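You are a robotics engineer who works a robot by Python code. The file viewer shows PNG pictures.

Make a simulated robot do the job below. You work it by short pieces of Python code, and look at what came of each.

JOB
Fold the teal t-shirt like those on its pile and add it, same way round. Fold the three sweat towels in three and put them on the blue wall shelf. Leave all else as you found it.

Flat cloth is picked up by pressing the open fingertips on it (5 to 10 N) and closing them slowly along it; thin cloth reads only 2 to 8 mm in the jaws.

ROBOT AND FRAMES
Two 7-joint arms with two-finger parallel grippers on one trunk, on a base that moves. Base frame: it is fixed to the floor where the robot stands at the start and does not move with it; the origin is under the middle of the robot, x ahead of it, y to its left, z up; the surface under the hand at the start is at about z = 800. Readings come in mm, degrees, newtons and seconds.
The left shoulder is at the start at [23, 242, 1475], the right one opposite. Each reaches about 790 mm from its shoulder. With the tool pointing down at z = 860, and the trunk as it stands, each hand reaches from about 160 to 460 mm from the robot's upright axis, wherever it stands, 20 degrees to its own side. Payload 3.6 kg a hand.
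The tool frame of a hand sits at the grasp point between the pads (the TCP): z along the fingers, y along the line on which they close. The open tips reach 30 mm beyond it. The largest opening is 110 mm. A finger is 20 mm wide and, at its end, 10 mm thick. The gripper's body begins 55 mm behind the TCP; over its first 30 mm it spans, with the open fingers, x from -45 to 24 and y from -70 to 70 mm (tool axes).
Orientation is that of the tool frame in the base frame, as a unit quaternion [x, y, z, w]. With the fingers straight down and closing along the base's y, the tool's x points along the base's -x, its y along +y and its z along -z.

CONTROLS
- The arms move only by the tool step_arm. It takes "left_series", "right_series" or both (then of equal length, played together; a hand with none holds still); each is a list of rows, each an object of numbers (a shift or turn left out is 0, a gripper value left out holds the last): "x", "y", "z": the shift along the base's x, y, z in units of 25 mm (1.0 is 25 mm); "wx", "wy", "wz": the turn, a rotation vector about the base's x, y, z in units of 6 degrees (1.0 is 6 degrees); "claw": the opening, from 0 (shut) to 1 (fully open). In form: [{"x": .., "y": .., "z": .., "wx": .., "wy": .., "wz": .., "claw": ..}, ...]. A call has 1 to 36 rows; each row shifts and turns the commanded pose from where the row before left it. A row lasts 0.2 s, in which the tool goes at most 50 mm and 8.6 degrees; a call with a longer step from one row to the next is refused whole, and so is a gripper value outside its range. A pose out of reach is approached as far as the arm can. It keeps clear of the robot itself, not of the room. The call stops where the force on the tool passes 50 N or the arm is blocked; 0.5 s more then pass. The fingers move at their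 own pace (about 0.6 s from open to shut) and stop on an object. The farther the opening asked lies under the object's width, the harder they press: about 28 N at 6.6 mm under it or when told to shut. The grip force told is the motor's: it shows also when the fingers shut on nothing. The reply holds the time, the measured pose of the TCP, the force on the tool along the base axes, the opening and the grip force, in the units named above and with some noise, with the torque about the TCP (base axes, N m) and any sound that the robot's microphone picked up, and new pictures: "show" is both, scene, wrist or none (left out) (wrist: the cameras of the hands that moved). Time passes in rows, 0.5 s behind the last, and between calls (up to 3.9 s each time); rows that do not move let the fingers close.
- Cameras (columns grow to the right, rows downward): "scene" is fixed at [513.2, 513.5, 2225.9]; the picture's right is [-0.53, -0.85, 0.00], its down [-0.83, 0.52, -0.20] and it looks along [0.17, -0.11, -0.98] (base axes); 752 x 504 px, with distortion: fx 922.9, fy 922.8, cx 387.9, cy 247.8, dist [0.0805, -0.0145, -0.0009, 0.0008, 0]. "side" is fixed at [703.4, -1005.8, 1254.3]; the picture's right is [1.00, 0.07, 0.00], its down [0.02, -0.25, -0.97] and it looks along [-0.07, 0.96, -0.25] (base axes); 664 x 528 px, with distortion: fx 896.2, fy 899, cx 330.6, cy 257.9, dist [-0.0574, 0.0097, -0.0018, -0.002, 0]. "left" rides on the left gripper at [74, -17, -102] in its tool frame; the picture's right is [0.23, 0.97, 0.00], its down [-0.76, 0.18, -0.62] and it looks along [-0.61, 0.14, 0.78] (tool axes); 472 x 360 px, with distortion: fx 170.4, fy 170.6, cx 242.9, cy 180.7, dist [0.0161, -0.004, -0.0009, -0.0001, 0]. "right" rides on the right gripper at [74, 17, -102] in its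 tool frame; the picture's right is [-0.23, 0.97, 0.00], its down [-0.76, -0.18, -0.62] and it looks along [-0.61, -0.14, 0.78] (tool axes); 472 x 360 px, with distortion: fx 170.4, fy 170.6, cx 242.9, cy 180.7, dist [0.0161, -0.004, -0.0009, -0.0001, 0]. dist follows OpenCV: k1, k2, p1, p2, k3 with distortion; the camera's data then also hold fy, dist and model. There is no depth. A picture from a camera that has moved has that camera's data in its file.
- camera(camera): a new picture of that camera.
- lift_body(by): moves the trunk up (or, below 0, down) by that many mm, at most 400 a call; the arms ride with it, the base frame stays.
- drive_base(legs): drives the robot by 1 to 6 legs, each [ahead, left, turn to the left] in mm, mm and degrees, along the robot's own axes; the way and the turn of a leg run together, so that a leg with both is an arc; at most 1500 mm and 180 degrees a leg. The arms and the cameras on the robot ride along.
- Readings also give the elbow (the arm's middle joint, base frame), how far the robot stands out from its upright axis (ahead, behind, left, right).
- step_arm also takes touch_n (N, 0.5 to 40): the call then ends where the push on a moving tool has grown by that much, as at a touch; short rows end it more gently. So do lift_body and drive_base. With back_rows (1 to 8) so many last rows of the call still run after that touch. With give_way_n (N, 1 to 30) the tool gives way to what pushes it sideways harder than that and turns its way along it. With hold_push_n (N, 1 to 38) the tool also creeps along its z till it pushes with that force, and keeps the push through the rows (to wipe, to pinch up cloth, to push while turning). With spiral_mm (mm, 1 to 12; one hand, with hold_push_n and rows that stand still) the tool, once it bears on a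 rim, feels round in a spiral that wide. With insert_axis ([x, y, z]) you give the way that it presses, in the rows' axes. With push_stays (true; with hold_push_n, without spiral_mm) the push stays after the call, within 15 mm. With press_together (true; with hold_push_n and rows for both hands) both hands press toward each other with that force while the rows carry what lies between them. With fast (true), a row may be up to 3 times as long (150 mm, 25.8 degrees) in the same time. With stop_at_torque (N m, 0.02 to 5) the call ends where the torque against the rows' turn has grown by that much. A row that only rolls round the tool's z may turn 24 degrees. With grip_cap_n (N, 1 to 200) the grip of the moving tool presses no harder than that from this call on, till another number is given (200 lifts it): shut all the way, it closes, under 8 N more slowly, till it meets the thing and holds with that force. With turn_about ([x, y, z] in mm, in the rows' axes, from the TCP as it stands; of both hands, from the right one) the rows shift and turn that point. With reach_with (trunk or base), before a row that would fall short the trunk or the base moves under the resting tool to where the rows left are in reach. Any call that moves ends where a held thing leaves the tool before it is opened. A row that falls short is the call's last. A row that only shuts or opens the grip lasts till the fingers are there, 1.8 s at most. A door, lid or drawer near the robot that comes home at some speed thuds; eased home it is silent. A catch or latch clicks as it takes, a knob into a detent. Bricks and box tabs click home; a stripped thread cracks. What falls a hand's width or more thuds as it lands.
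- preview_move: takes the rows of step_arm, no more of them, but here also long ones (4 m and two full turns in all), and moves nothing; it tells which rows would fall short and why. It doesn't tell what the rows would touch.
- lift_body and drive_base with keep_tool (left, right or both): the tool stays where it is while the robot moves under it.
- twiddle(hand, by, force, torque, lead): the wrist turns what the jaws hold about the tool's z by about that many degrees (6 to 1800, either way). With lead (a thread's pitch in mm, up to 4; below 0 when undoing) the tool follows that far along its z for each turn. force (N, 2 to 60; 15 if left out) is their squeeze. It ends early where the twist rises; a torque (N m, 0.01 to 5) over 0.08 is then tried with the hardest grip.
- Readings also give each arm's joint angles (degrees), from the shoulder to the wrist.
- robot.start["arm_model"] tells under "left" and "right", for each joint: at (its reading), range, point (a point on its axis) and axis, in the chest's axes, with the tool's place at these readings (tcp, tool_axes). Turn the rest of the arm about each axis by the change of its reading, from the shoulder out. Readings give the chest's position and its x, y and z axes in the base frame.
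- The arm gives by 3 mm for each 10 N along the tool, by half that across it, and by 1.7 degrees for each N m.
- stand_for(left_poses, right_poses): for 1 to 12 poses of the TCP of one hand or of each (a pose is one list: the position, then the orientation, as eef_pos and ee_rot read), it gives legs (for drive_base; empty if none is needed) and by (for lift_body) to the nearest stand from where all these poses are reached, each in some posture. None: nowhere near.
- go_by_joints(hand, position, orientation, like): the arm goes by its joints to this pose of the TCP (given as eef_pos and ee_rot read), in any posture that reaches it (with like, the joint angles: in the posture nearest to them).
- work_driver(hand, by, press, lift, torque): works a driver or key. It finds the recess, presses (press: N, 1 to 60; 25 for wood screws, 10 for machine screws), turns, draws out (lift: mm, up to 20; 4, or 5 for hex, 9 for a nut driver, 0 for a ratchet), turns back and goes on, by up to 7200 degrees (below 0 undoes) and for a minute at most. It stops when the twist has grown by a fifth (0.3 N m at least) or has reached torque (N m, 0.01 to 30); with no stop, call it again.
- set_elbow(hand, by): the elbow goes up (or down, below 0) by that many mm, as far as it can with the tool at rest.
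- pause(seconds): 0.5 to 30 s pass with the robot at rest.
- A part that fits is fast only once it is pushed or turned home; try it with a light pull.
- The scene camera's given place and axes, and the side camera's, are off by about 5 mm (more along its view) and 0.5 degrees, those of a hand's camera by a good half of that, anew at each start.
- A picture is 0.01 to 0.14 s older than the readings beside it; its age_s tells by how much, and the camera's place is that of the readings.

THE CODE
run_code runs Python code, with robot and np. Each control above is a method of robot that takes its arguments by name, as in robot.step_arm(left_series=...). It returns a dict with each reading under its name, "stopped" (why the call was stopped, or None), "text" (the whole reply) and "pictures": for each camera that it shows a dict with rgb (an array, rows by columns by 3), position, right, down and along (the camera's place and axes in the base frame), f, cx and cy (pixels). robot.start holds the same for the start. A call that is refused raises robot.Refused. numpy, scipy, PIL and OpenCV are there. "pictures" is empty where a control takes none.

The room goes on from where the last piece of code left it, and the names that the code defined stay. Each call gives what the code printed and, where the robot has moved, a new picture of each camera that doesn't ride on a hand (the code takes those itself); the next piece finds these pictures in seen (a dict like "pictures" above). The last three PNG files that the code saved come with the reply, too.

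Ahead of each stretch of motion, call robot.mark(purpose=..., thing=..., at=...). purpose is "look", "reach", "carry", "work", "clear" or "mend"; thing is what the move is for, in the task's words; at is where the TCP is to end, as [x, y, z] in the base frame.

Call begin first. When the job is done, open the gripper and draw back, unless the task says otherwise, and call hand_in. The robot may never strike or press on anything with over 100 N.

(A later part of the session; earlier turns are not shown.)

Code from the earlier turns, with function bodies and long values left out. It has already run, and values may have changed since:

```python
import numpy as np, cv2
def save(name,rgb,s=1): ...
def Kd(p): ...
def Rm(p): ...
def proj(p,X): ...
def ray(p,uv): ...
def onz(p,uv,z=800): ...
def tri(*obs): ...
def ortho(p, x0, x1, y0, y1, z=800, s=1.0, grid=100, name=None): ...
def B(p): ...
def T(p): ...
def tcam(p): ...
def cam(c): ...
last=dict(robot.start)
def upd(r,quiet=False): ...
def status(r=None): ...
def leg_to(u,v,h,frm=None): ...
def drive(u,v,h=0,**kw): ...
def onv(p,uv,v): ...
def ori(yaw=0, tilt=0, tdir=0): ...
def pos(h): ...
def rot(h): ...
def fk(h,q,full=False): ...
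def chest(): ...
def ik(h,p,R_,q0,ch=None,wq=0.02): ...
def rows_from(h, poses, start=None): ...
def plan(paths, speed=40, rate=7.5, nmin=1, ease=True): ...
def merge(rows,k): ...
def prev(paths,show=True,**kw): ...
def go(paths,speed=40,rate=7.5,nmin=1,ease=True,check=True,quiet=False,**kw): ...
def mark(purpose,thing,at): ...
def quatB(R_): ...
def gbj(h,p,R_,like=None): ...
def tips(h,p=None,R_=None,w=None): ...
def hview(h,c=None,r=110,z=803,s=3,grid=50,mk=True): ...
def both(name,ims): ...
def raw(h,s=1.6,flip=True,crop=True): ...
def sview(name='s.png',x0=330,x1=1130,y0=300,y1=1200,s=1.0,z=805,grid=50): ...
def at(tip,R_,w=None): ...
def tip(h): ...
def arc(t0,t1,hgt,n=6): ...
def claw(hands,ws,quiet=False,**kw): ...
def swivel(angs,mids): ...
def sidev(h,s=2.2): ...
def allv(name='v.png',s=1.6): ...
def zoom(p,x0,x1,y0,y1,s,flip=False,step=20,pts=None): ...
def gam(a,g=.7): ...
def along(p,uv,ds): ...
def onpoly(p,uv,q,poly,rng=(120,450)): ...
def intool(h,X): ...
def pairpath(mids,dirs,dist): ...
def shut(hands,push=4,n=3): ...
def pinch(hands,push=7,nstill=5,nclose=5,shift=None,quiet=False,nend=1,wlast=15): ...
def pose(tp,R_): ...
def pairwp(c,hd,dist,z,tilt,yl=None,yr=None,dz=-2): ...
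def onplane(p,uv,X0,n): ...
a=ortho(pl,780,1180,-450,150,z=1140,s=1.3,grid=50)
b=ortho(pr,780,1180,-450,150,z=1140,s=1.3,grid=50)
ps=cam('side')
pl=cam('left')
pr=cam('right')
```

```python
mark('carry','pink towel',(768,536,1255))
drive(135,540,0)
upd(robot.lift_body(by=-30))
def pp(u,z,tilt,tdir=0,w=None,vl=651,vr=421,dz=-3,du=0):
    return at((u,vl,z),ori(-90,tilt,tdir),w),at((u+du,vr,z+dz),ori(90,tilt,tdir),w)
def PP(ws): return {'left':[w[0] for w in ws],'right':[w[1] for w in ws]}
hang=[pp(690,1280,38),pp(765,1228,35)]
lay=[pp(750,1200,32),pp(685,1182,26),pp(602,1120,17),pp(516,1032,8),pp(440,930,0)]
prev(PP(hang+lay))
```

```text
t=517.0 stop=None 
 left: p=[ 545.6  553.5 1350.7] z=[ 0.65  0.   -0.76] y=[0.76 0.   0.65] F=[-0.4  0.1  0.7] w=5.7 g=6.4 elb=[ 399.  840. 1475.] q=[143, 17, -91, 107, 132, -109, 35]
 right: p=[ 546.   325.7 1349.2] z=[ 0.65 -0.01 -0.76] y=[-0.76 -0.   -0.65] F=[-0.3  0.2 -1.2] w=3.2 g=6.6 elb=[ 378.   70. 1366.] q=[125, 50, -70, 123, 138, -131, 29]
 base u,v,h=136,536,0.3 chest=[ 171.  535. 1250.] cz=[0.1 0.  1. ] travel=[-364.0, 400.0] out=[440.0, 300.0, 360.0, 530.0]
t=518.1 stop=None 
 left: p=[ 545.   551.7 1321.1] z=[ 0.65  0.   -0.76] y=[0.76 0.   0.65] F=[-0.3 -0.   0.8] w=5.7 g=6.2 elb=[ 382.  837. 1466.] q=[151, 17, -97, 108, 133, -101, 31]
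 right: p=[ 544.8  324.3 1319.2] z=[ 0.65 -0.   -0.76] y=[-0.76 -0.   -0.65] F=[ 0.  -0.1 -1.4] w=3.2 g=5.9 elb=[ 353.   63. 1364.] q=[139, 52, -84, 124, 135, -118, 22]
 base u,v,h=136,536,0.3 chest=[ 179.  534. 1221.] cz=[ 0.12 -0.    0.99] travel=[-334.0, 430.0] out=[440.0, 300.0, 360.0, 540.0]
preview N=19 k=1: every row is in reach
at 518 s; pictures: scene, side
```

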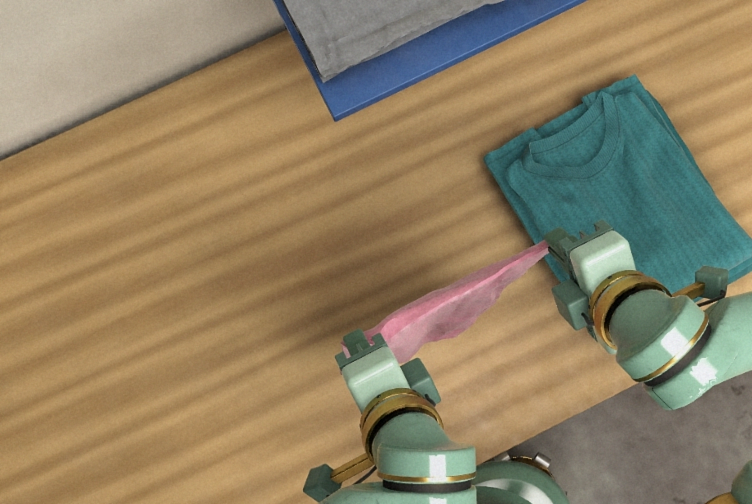

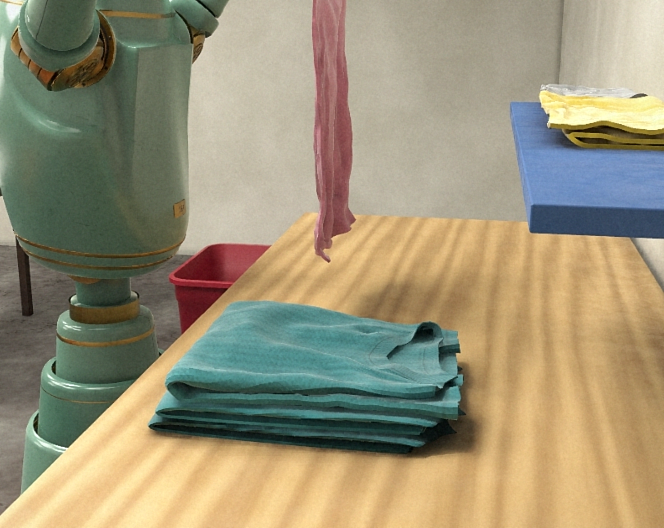

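```python
ps=cam('side'); print(onv(ps,(328,262),312),onv(ps,(354,220),566))
go(PP(hang),speed=24)
both('a.png',[raw('left',s=1.6),raw('right',s=1.6)])
save('z.png',zoom(cam('side'),380,600,180,340,4.5,False,20))
```

```text
[578. 312. 916.] [578. 566. 924.]
t=522.9 stop=None 
 left: p=[ 747.9  651.3 1252.8] z=[ 0.58 -0.   -0.82] y=[0.82 0.   0.58] F=[ 0.  -0.4  0.8] w=5.7 g=6.9 elb=[ 465.  877. 1354.] q=[124, 24, -97, 81, 113, -95, -3]
 right: p=[ 749.1  421.3 1249.7] z=[ 0.57 -0.   -0.82] y=[-0.82 -0.   -0.57] F=[-0.2  0.6 -1.2] w=3.2 g=6.0 elb=[ 479.  196. 1318.] q=[116, 23, -84, 80, 109, -106, 0]
 base u,v,h=136,536,0.3 chest=[ 180.  534. 1221.] cz=[ 0.12 -0.    0.99] travel=[-334.0, 430.0] out=[640.0, 300.0, 410.0, 400.0]
at 523 s; pictures: scene, side, a.png, z.png
```

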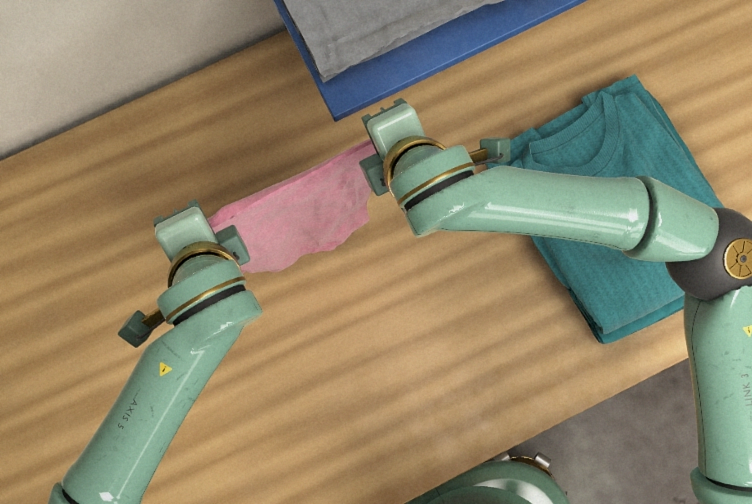

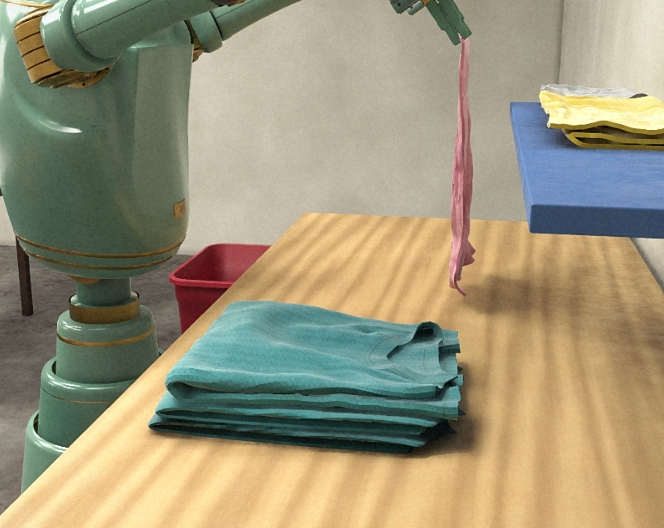

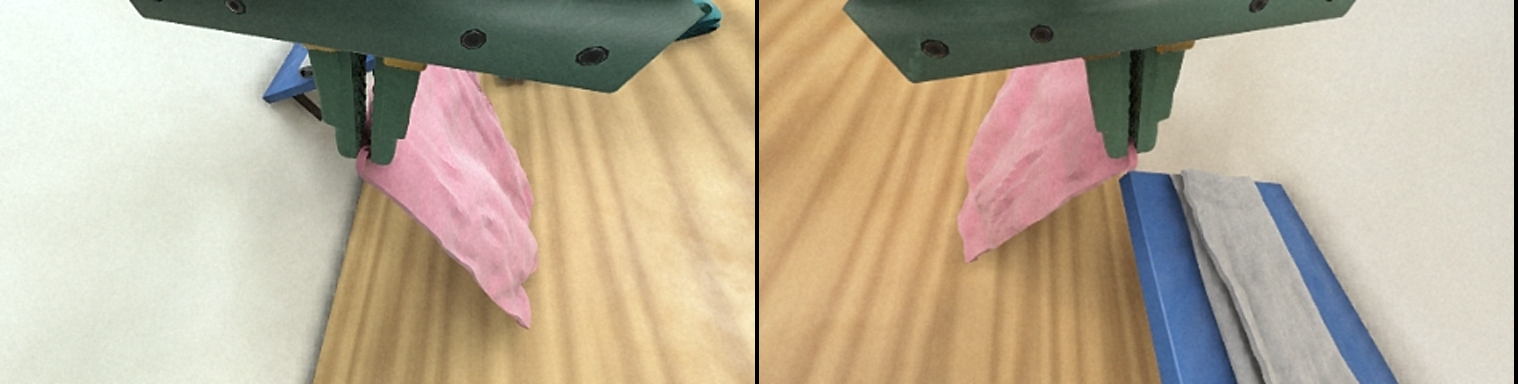

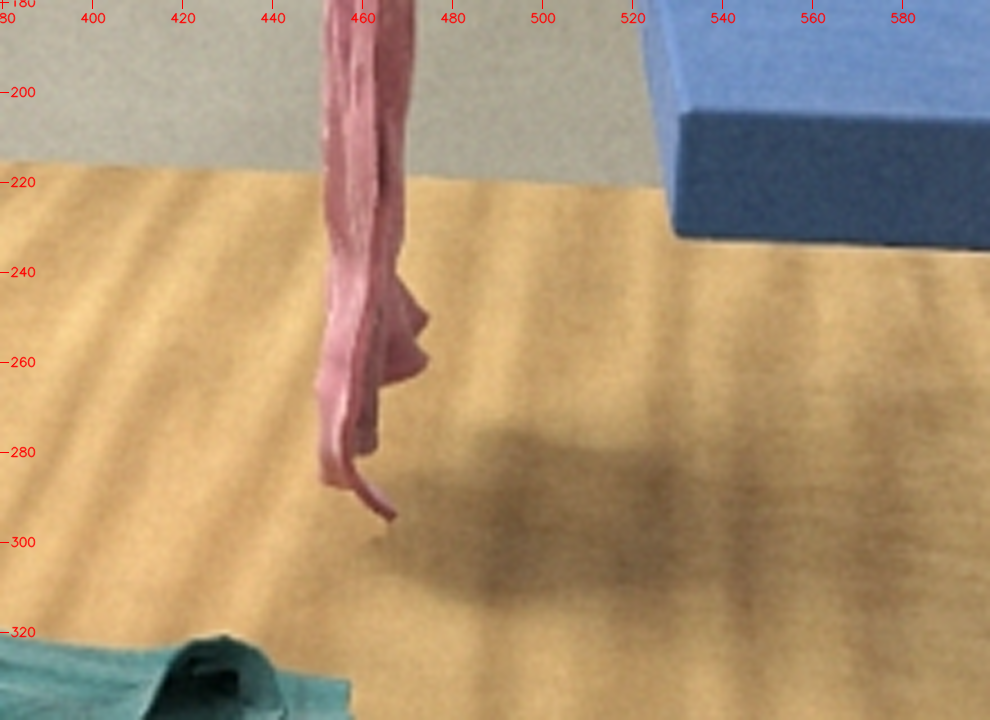

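```python
ps=cam('side'); print(onv(ps,(467,295),415),onv(ps,(475,250),665),onv(ps,(465,41),408))
lay=[pp(751,1190,32),pp(688,1171,26),pp(606,1108,17),pp(524,1022,8),pp(450,925,0)]
mark('work','pink towel',(450,536,955))
go(PP(lay),speed=28)
sview('s.png',330,830,300,780,s=1.8)
both('a.png',[sidev('left',1.7),sidev('right',1.7)])
```

```text
[779. 415. 845.] [787. 665. 855.] [ 762.  408. 1229.]
t=529.7 stop=None 
 left: p=[450.3 651.3 954.6] z=[ 0.  0. -1.] y=[1. 0. 0.] F=[ 0.1 -0.5  0. ] w=5.4 g=6.4 elb=[ 476.  921. 1248.] q=[106, 33, -116, 134, 105, -83, 36]
 right: p=[449.8 420.5 952.3] z=[ 0.  0. -1.] y=[-1. -0. -0.] F=[0.2 0.6 0.2] w=3.2 g=6.6 elb=[ 469.  136. 1196.] q=[94, 35, -104, 134, 106, -97, 39]
 base u,v,h=136,536,0.3 chest=[ 180.  534. 1220.] cz=[ 0.12 -0.    0.99] travel=[-334.0, 430.0] out=[400.0, 300.0, 460.0, 460.0]
at 530 s; pictures: scene, side, s.png, a.png
```

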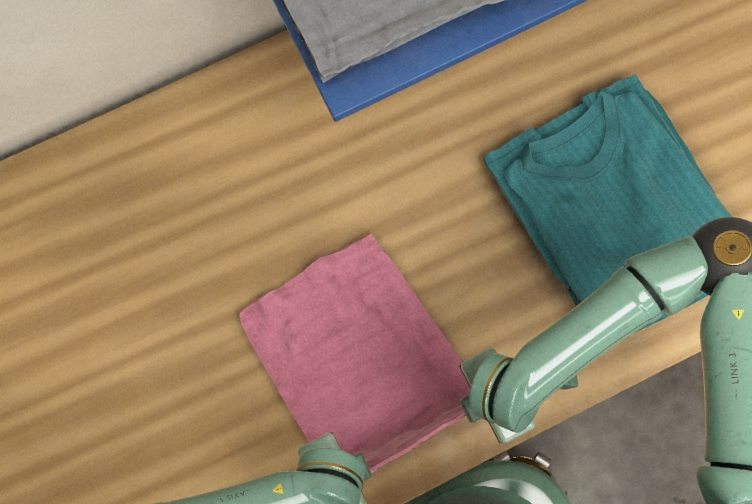

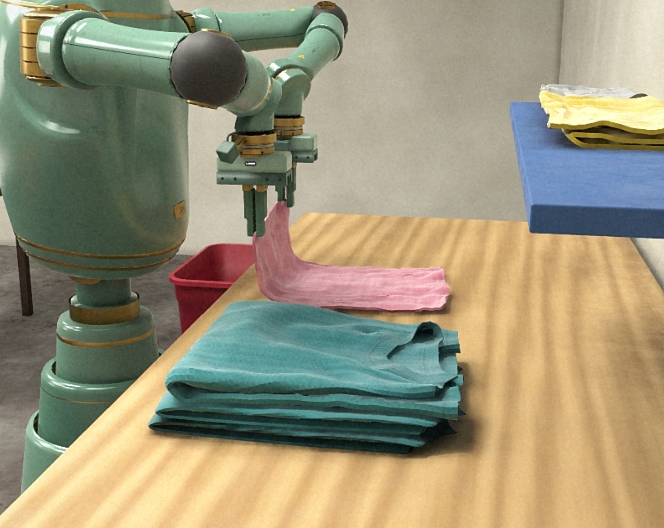

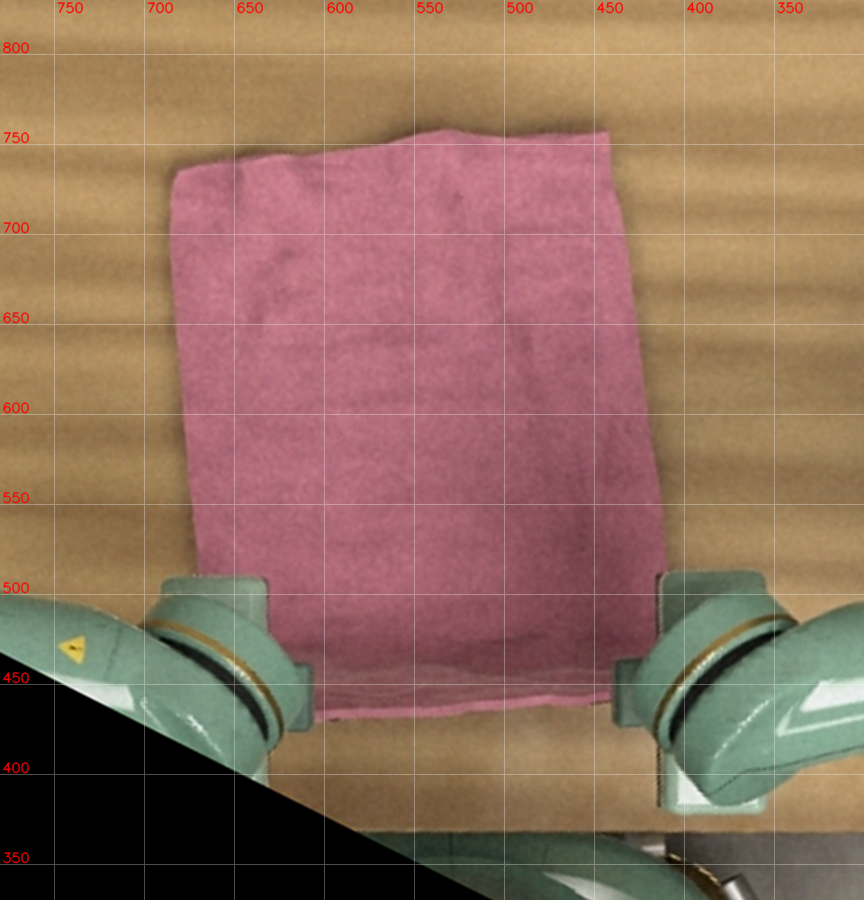

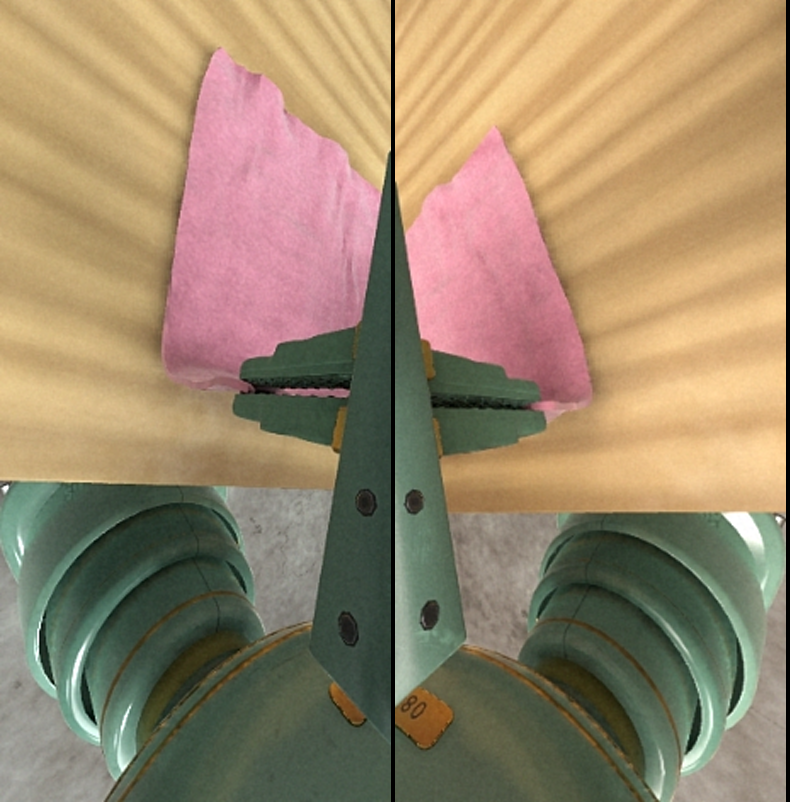

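```python
ps=cam('side'); pl=cam('left'); pr=cam('right')
save('z.png',zoom(ps,235,465,185,325,6,False,10))
both('a.png',[ortho(pl,400,800,380,720,z=805,s=2,grid=50),ortho(pr,400,800,380,720,z=805,s=2,grid=50)])
```

```text
at 530 s; pictures: z.png, a.png
```

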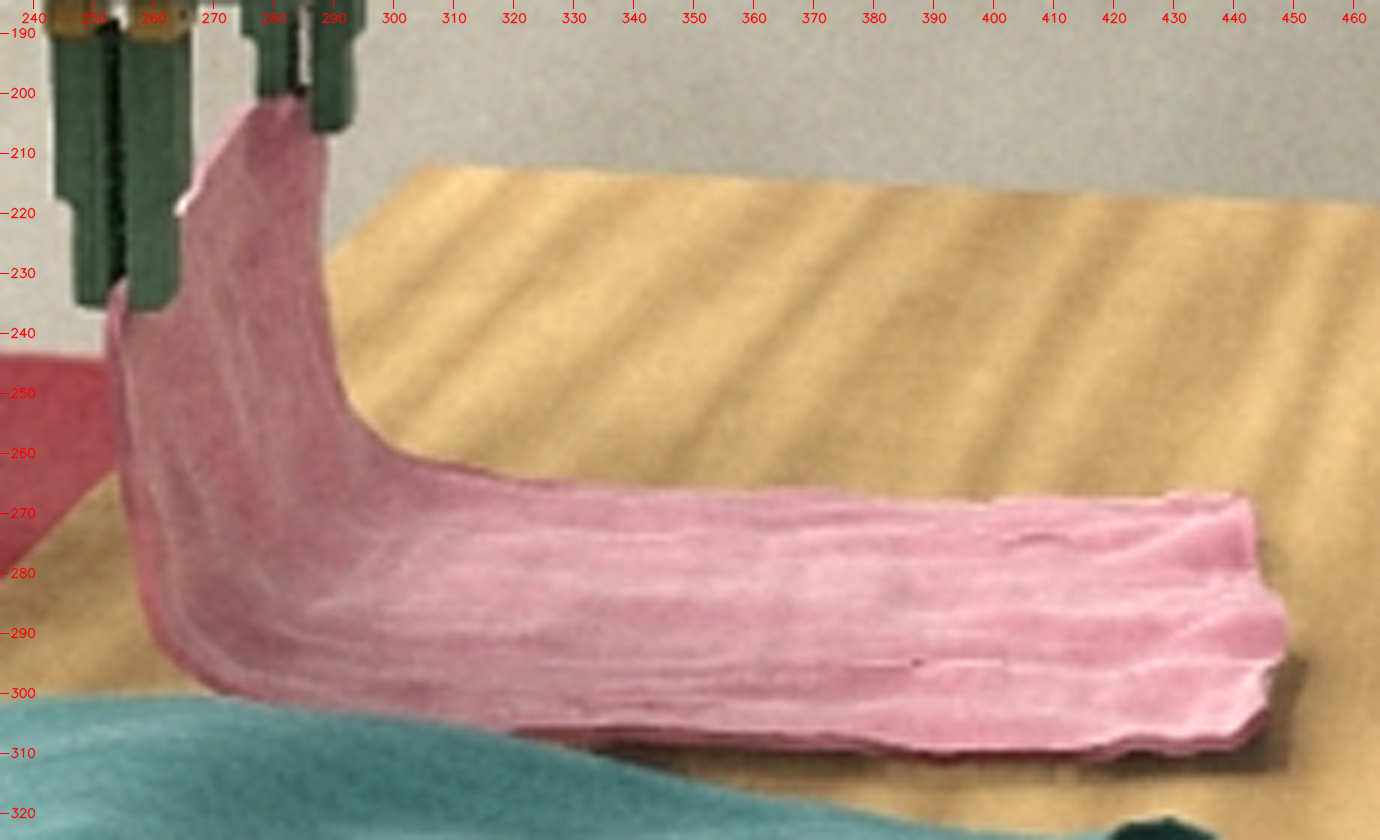

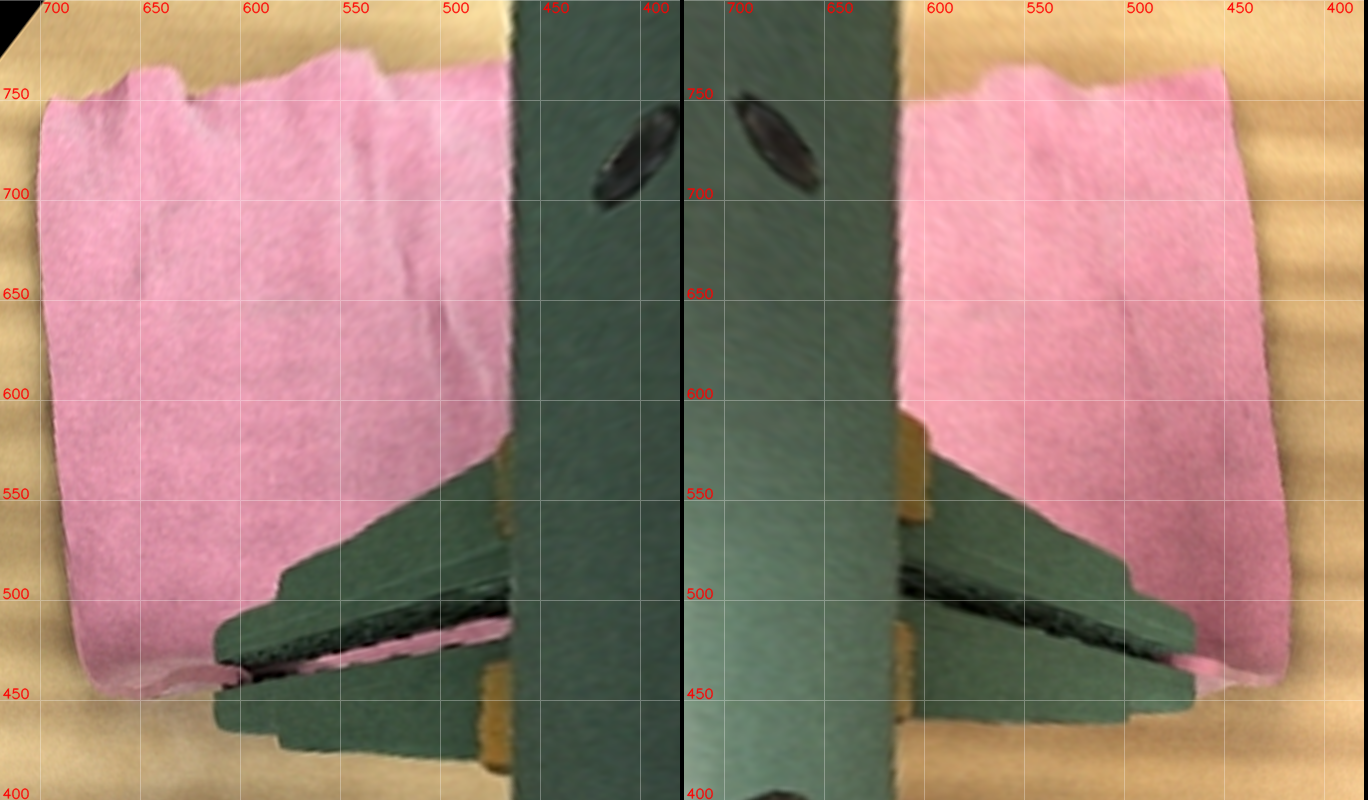

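```python
def edge_len(pts,X0,n):
    Q=np.array([onplane(ps,p,X0,n) for p in pts],float); return Q,np.linalg.norm(np.diff(Q,axis=0),axis=1).sum()
Q,L=edge_len([(254.5,231),(253,240),(255,260),(257,278),(260,291),(268,298),(280,302),(320,306.5),(380,308.5),(420,309),(440,308.5)],np.array([450,410,800.]),np.array([-.11,1,0]))
print(Q.round(),L)
Q,L=edge_len([(284,198),(288,208),(288,228),(291,248),(298,258),(310,262),(330,265),(400,267.5),(441,267)],np.array([450,670,800.]),np.array([-.08,1,0]))
print(Q.round(),L)
prev({'left':[at((650,670,900),ori(-85,8,185)),at((741,680,809),ori(-85,2,185))],'right':[at((670,440,900),ori(95,8,185)),at((760,462,807),ori(95,2,185))]})
```

```text
[[442. 409. 935.]
 [440. 409. 921.]
 [442. 409. 888.]
 [445. 409. 858.]
 [449. 410. 837.]
 [462. 411. 825.]
 [481. 413. 819.]
 [545. 420. 812.]
 [641. 431. 811.]
 [705. 438. 811.]
 [737. 442. 813.]] 394.71357012073884
[[432. 669. 939.]
 [439. 669. 920.]
 [438. 669. 882.]
 [444. 669. 843.]
 [457. 671. 824.]
 [479. 672. 817.]
 [517. 675. 812.]
 [649. 686. 811.]
 [725. 692. 813.]] 390.6498040074393
preview N=10 k=1: right hand would fall short: row 9, 10 (row 9: the arm is stretched; short by 10.0 mm and 0.0 degrees; the last pose is in reach with the trunk moved by -150.0 mm; with reach_with the robot looks for a place from which the rows are in reach)
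at 530 s; pictures: scene, side
```

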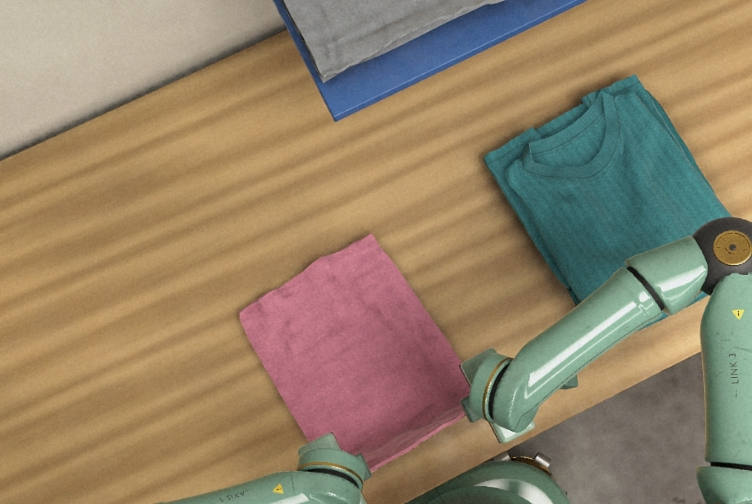

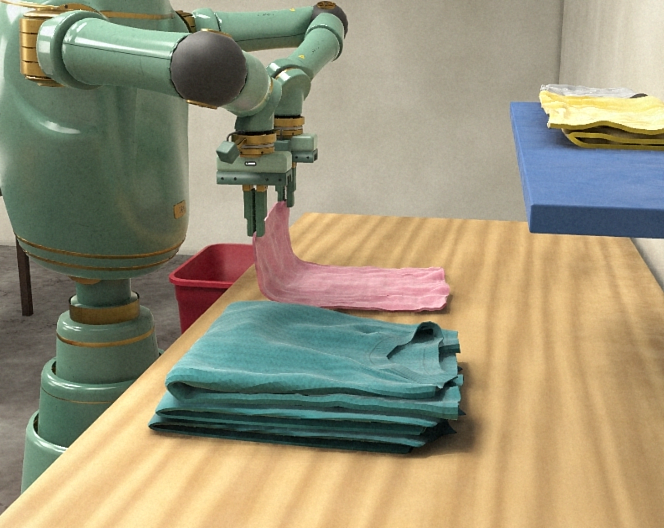

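```python
mark('work','pink towel',(440,556,1035))
go(PP([pp(440,1005,0,vl=671,vr=441)]),speed=20)
sview('s.png',330,830,300,780,s=1.8)
```

```text
t=532.5 stop=None 
 left: p=[ 440.5  671.1 1035. ] z=[ 0.  0. -1.] y=[1. 0. 0.] F=[ 0.6 -0.4  0.2] w=5.4 g=6.0 elb=[ 445.  949. 1307.] q=[119, 39, -111, 140, 122, -87, 33]
 right: p=[ 439.6  440.9 1031.7] z=[ 0.  0. -1.] y=[-1. -0. -0.] F=[0.4 0.4 0. ] w=3.2 g=6.2 elb=[ 477.  156. 1263.] q=[107, 31, -98, 135, 123, -98, 43]
 base u,v,h=136,536,0.3 chest=[ 180.  534. 1220.] cz=[ 0.12 -0.    0.99] travel=[-334.0, 430.0] out=[400.0, 300.0, 490.0, 440.0]
at 533 s; pictures: scene, side, s.png
```

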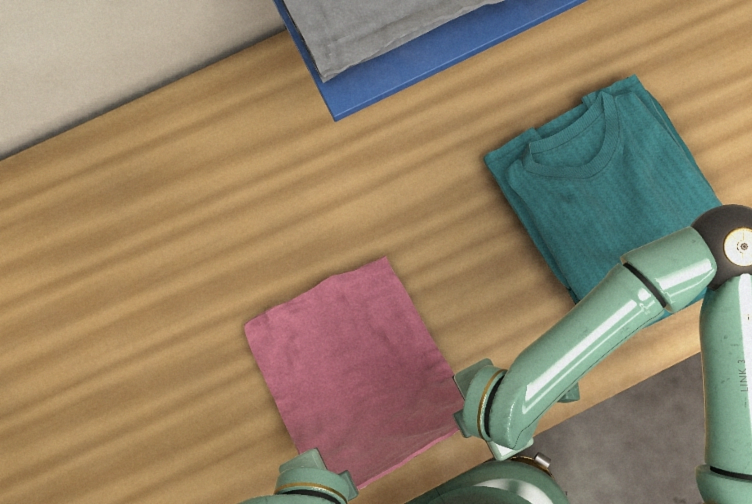

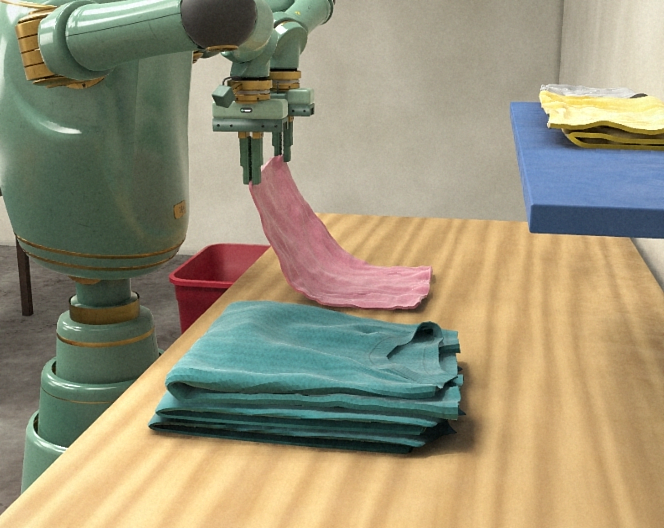

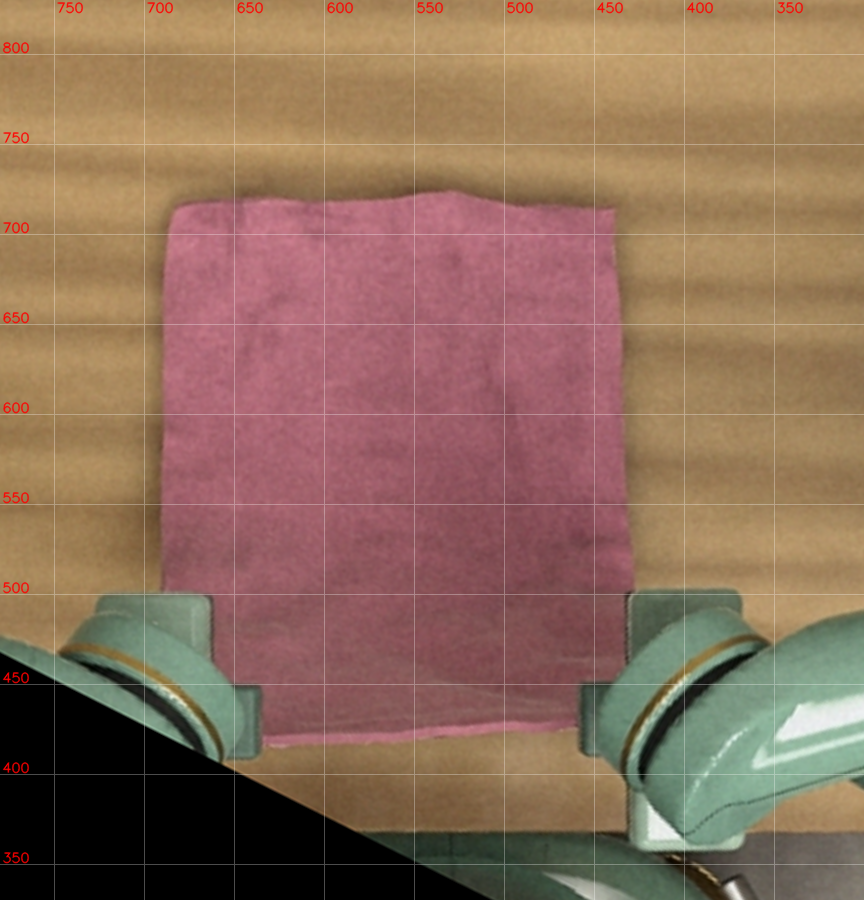

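```python
kw=dict(vl=684,vr=454)
f1=[pp(434,932,0,vl=680,vr=450),pp(472,918,0,**kw),pp(524,873,8,180,**kw),pp(554,824,18,180,**kw)]
mark('work','pink towel',(563,569,852))
go(PP(f1),speed=24)
sview('s.png',330,830,300,780,s=1.8)
both('a.png',[sidev('left',1.7),sidev('right',1.7)])
save('z.png',zoom(cam('side'),235,465,215,325,6,False,10))
```

```text
t=535.4 stop=None 
 left: p=[563.  683.8 852.1] z=[-0.32 -0.01 -0.95] y=[ 0.95 -0.01 -0.32] F=[0.5 0.  0.7] w=5.4 g=6.6 elb=[ 484.  899. 1167.] q=[89, 28, -113, 89, 125, -85, -9]
 right: p=[563.7 454.8 849.3] z=[-0.32 -0.   -0.95] y=[-0.95 -0.    0.32] F=[0.2 0.5 0.8] w=3.2 g=5.7 elb=[ 487.  217. 1123.] q=[79, 19, -100, 82, 122, -97, 1]
 base u,v,h=136,536,0.3 chest=[ 180.  534. 1221.] cz=[ 0.12 -0.    0.99] travel=[-334.0, 430.0] out=[540.0, 300.0, 440.0, 380.0]
at 536 s; pictures: scene, side, s.png, a.png, z.png
```

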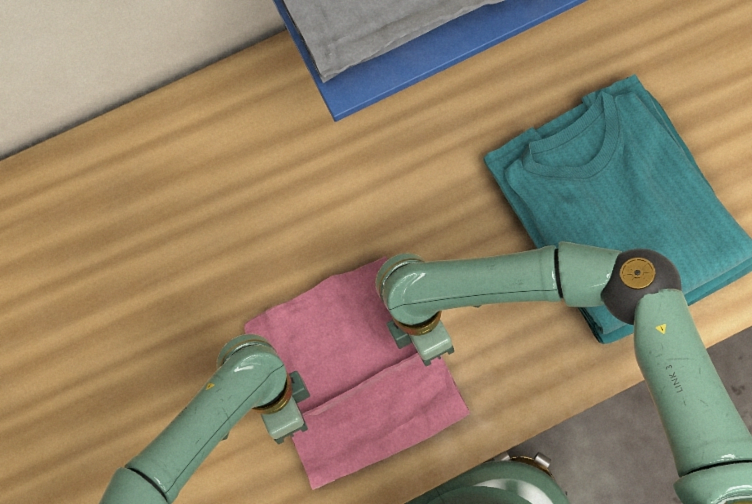

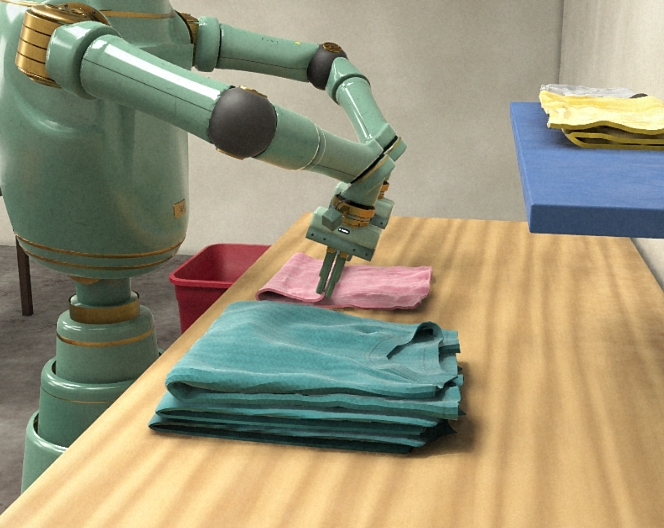

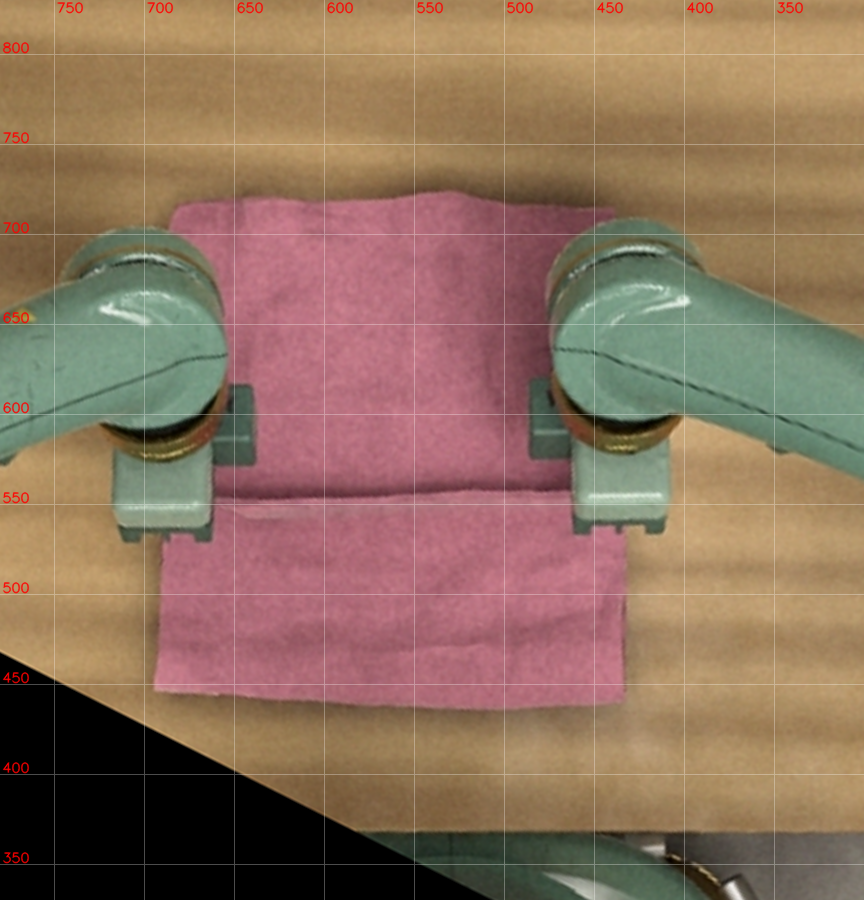

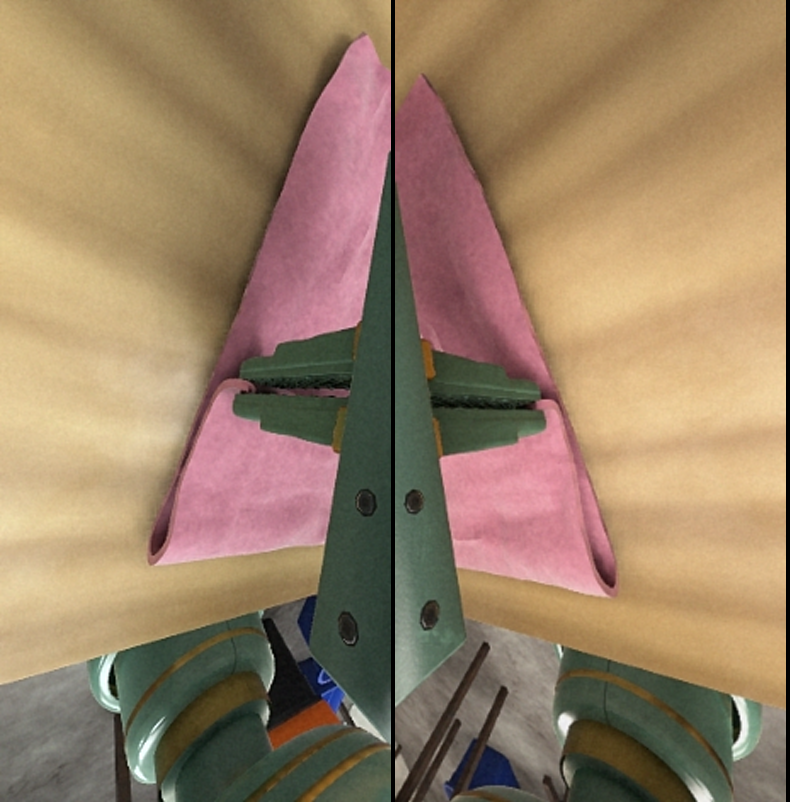

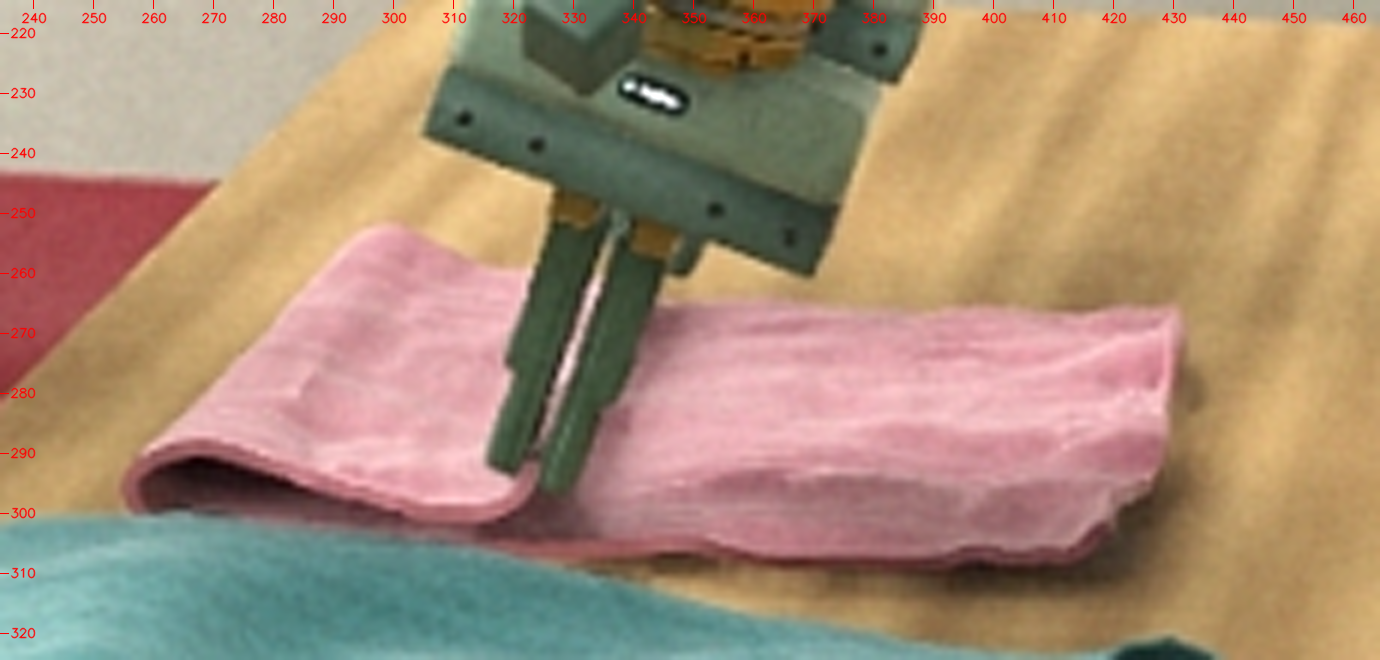

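```python
mark('reach','pink towel far corners',(709,569,858))
rel=[pp(557,823,18,180,16,**kw),pp(565,827,17,180,26,**kw)]
go(PP(rel),speed=5,nmin=3,ease=False,quiet=True)
ov=[pp(600,858,12,180,34,**kw),pp(680,855,4,180,37,vl=681,vr=458),pp(708,830,2,180,37,vl=679,vr=461)]
go(PP(ov),speed=32)
both('a.png',[hview('left',c=(705,675),r=70,z=807,s=4),hview('right',c=(705,465),r=70,z=807,s=4)])
sview('s.png',330,830,300,780,s=1.5)
save('z.png',zoom(cam('side'),235,465,215,325,6,False,10))
```

```text
t=538.1 stop=None 
 left: p=[709.1 677.7 860.5] z=[-0.03  0.   -1.  ] y=[ 1.    0.   -0.03] F=[0.6 0.1 0.5] w=37.5 g=0.1 elb=[ 500.  841. 1155.] q=[86, 17, -106, 59, 116, -83, -23]
 right: p=[709.  460.3 857.1] z=[-0.03 -0.01 -1.  ] y=[-1.   -0.    0.03] F=[-0.   0.1  0. ] w=37.3 g=0.0 elb=[ 497.  288. 1126.] q=[80, 6, -93, 49, 109, -92, -18]
 base u,v,h=136,536,0.3 chest=[ 180.  534. 1221.] cz=[ 0.12 -0.    0.99] travel=[-334.0, 430.0] out=[640.0, 300.0, 380.0, 310.0]
at 538 s; pictures: scene, side, a.png, s.png, z.png
```

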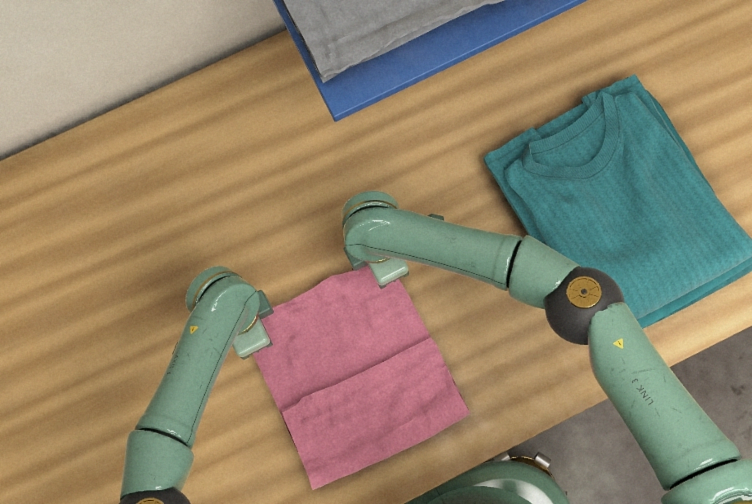

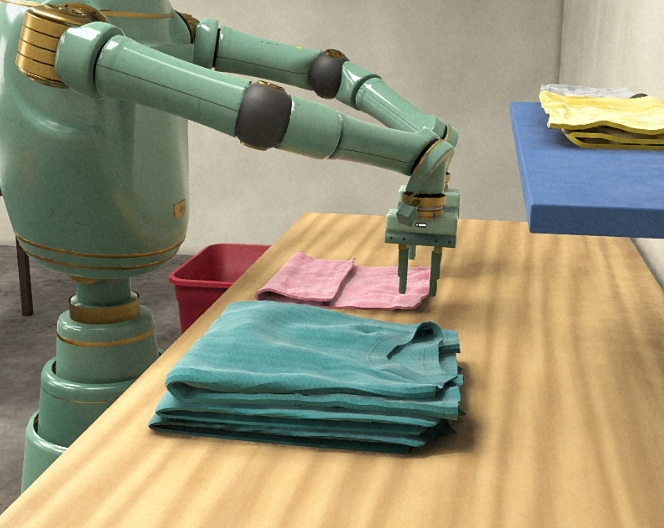

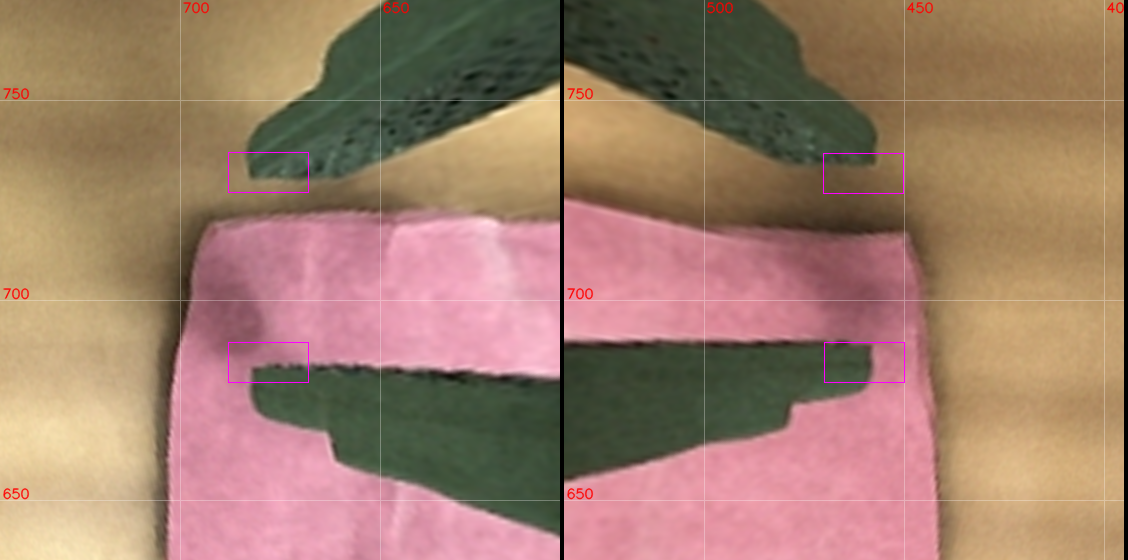

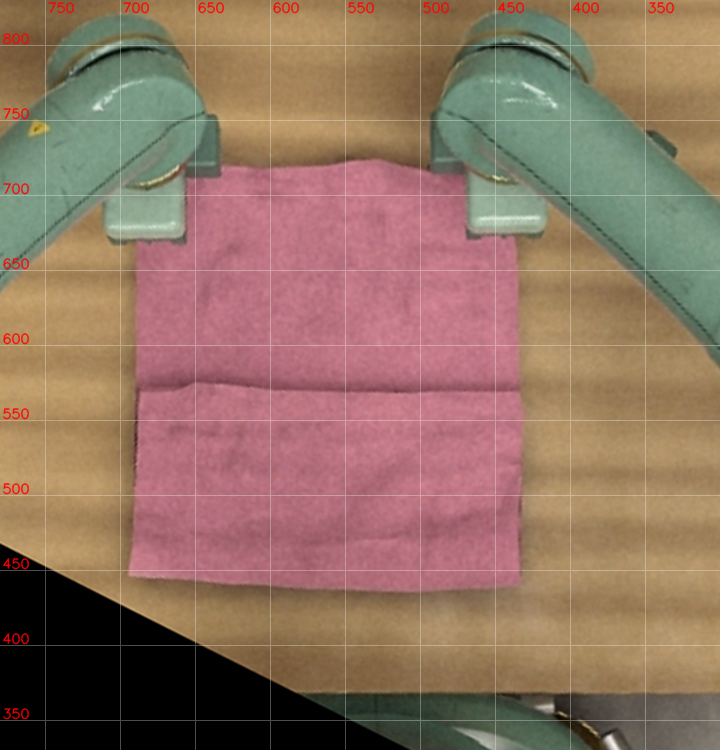

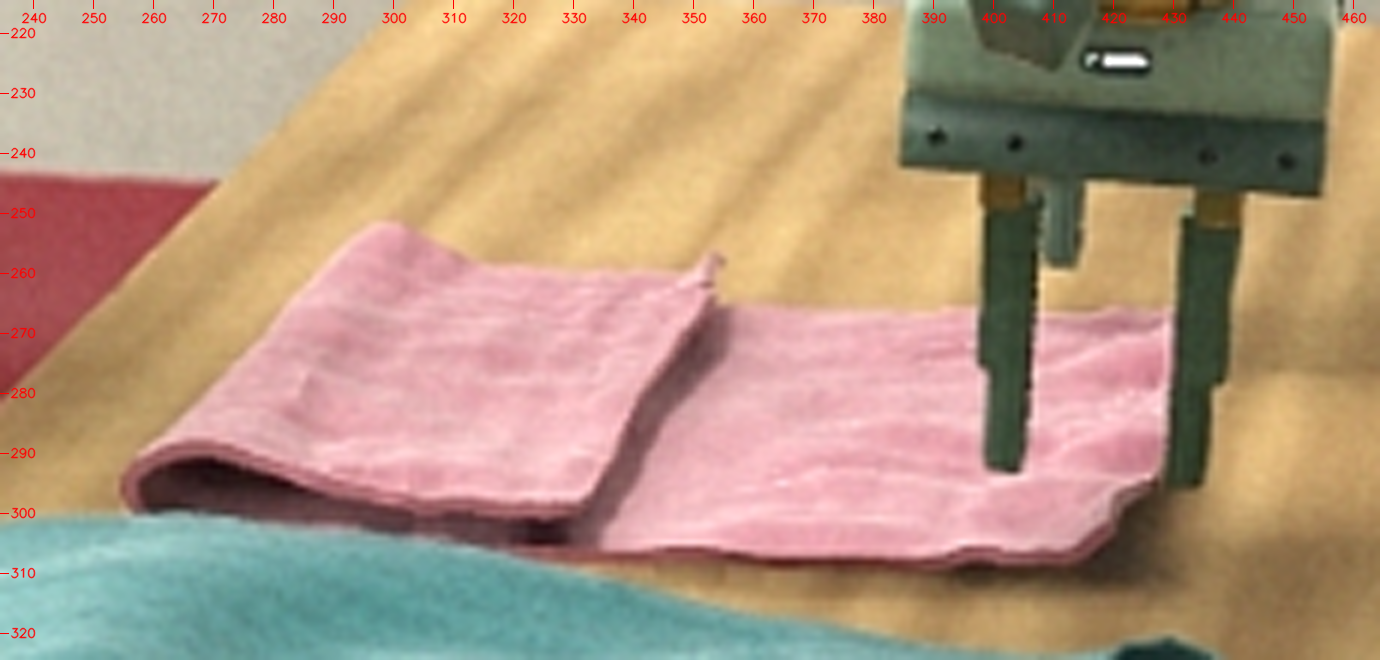

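```python
go({'left':[at((710,678,810),ori(-90,2,180))],'right':[at((706.5,463,807),ori(90,2,180))]},speed=12,quiet=True)
pinch(['left','right'],push=6.5,nstill=5,nclose=6,wlast=14,nend=2,shift={'left':[-3,0,0],'right':[-3,0,0]})
both('a.png',[zoom(cam('left'),195,300,110,180,7,True,10),zoom(cam('right'),185,290,110,180,7,True,10)])
```

```text
t=542.4 stop=None 
 left: p=[707.3 679.1 835. ] z=[-0.04 -0.   -1.  ] y=[ 1.    0.   -0.04] F=[-0.3  0.8  6.9] w=4.3 g=29.0 elb=[ 498.  834. 1142.] q=[84, 16, -107, 56, 116, -80, -26]
 right: p=[704.9 463.5 832.1] z=[-0.03  0.   -1.  ] y=[-1.    0.    0.03] F=[1.3 1.  5.8] w=6.8 g=10.3 elb=[ 492.  296. 1111.] q=[77, 5, -93, 46, 106, -89, -21]
 base u,v,h=136,536,0.3 chest=[ 179.  534. 1220.] cz=[ 0.12 -0.    0.99] travel=[-334.0, 430.0] out=[640.0, 300.0, 380.0, 300.0]
at 542 s; pictures: scene, side, a.png
```

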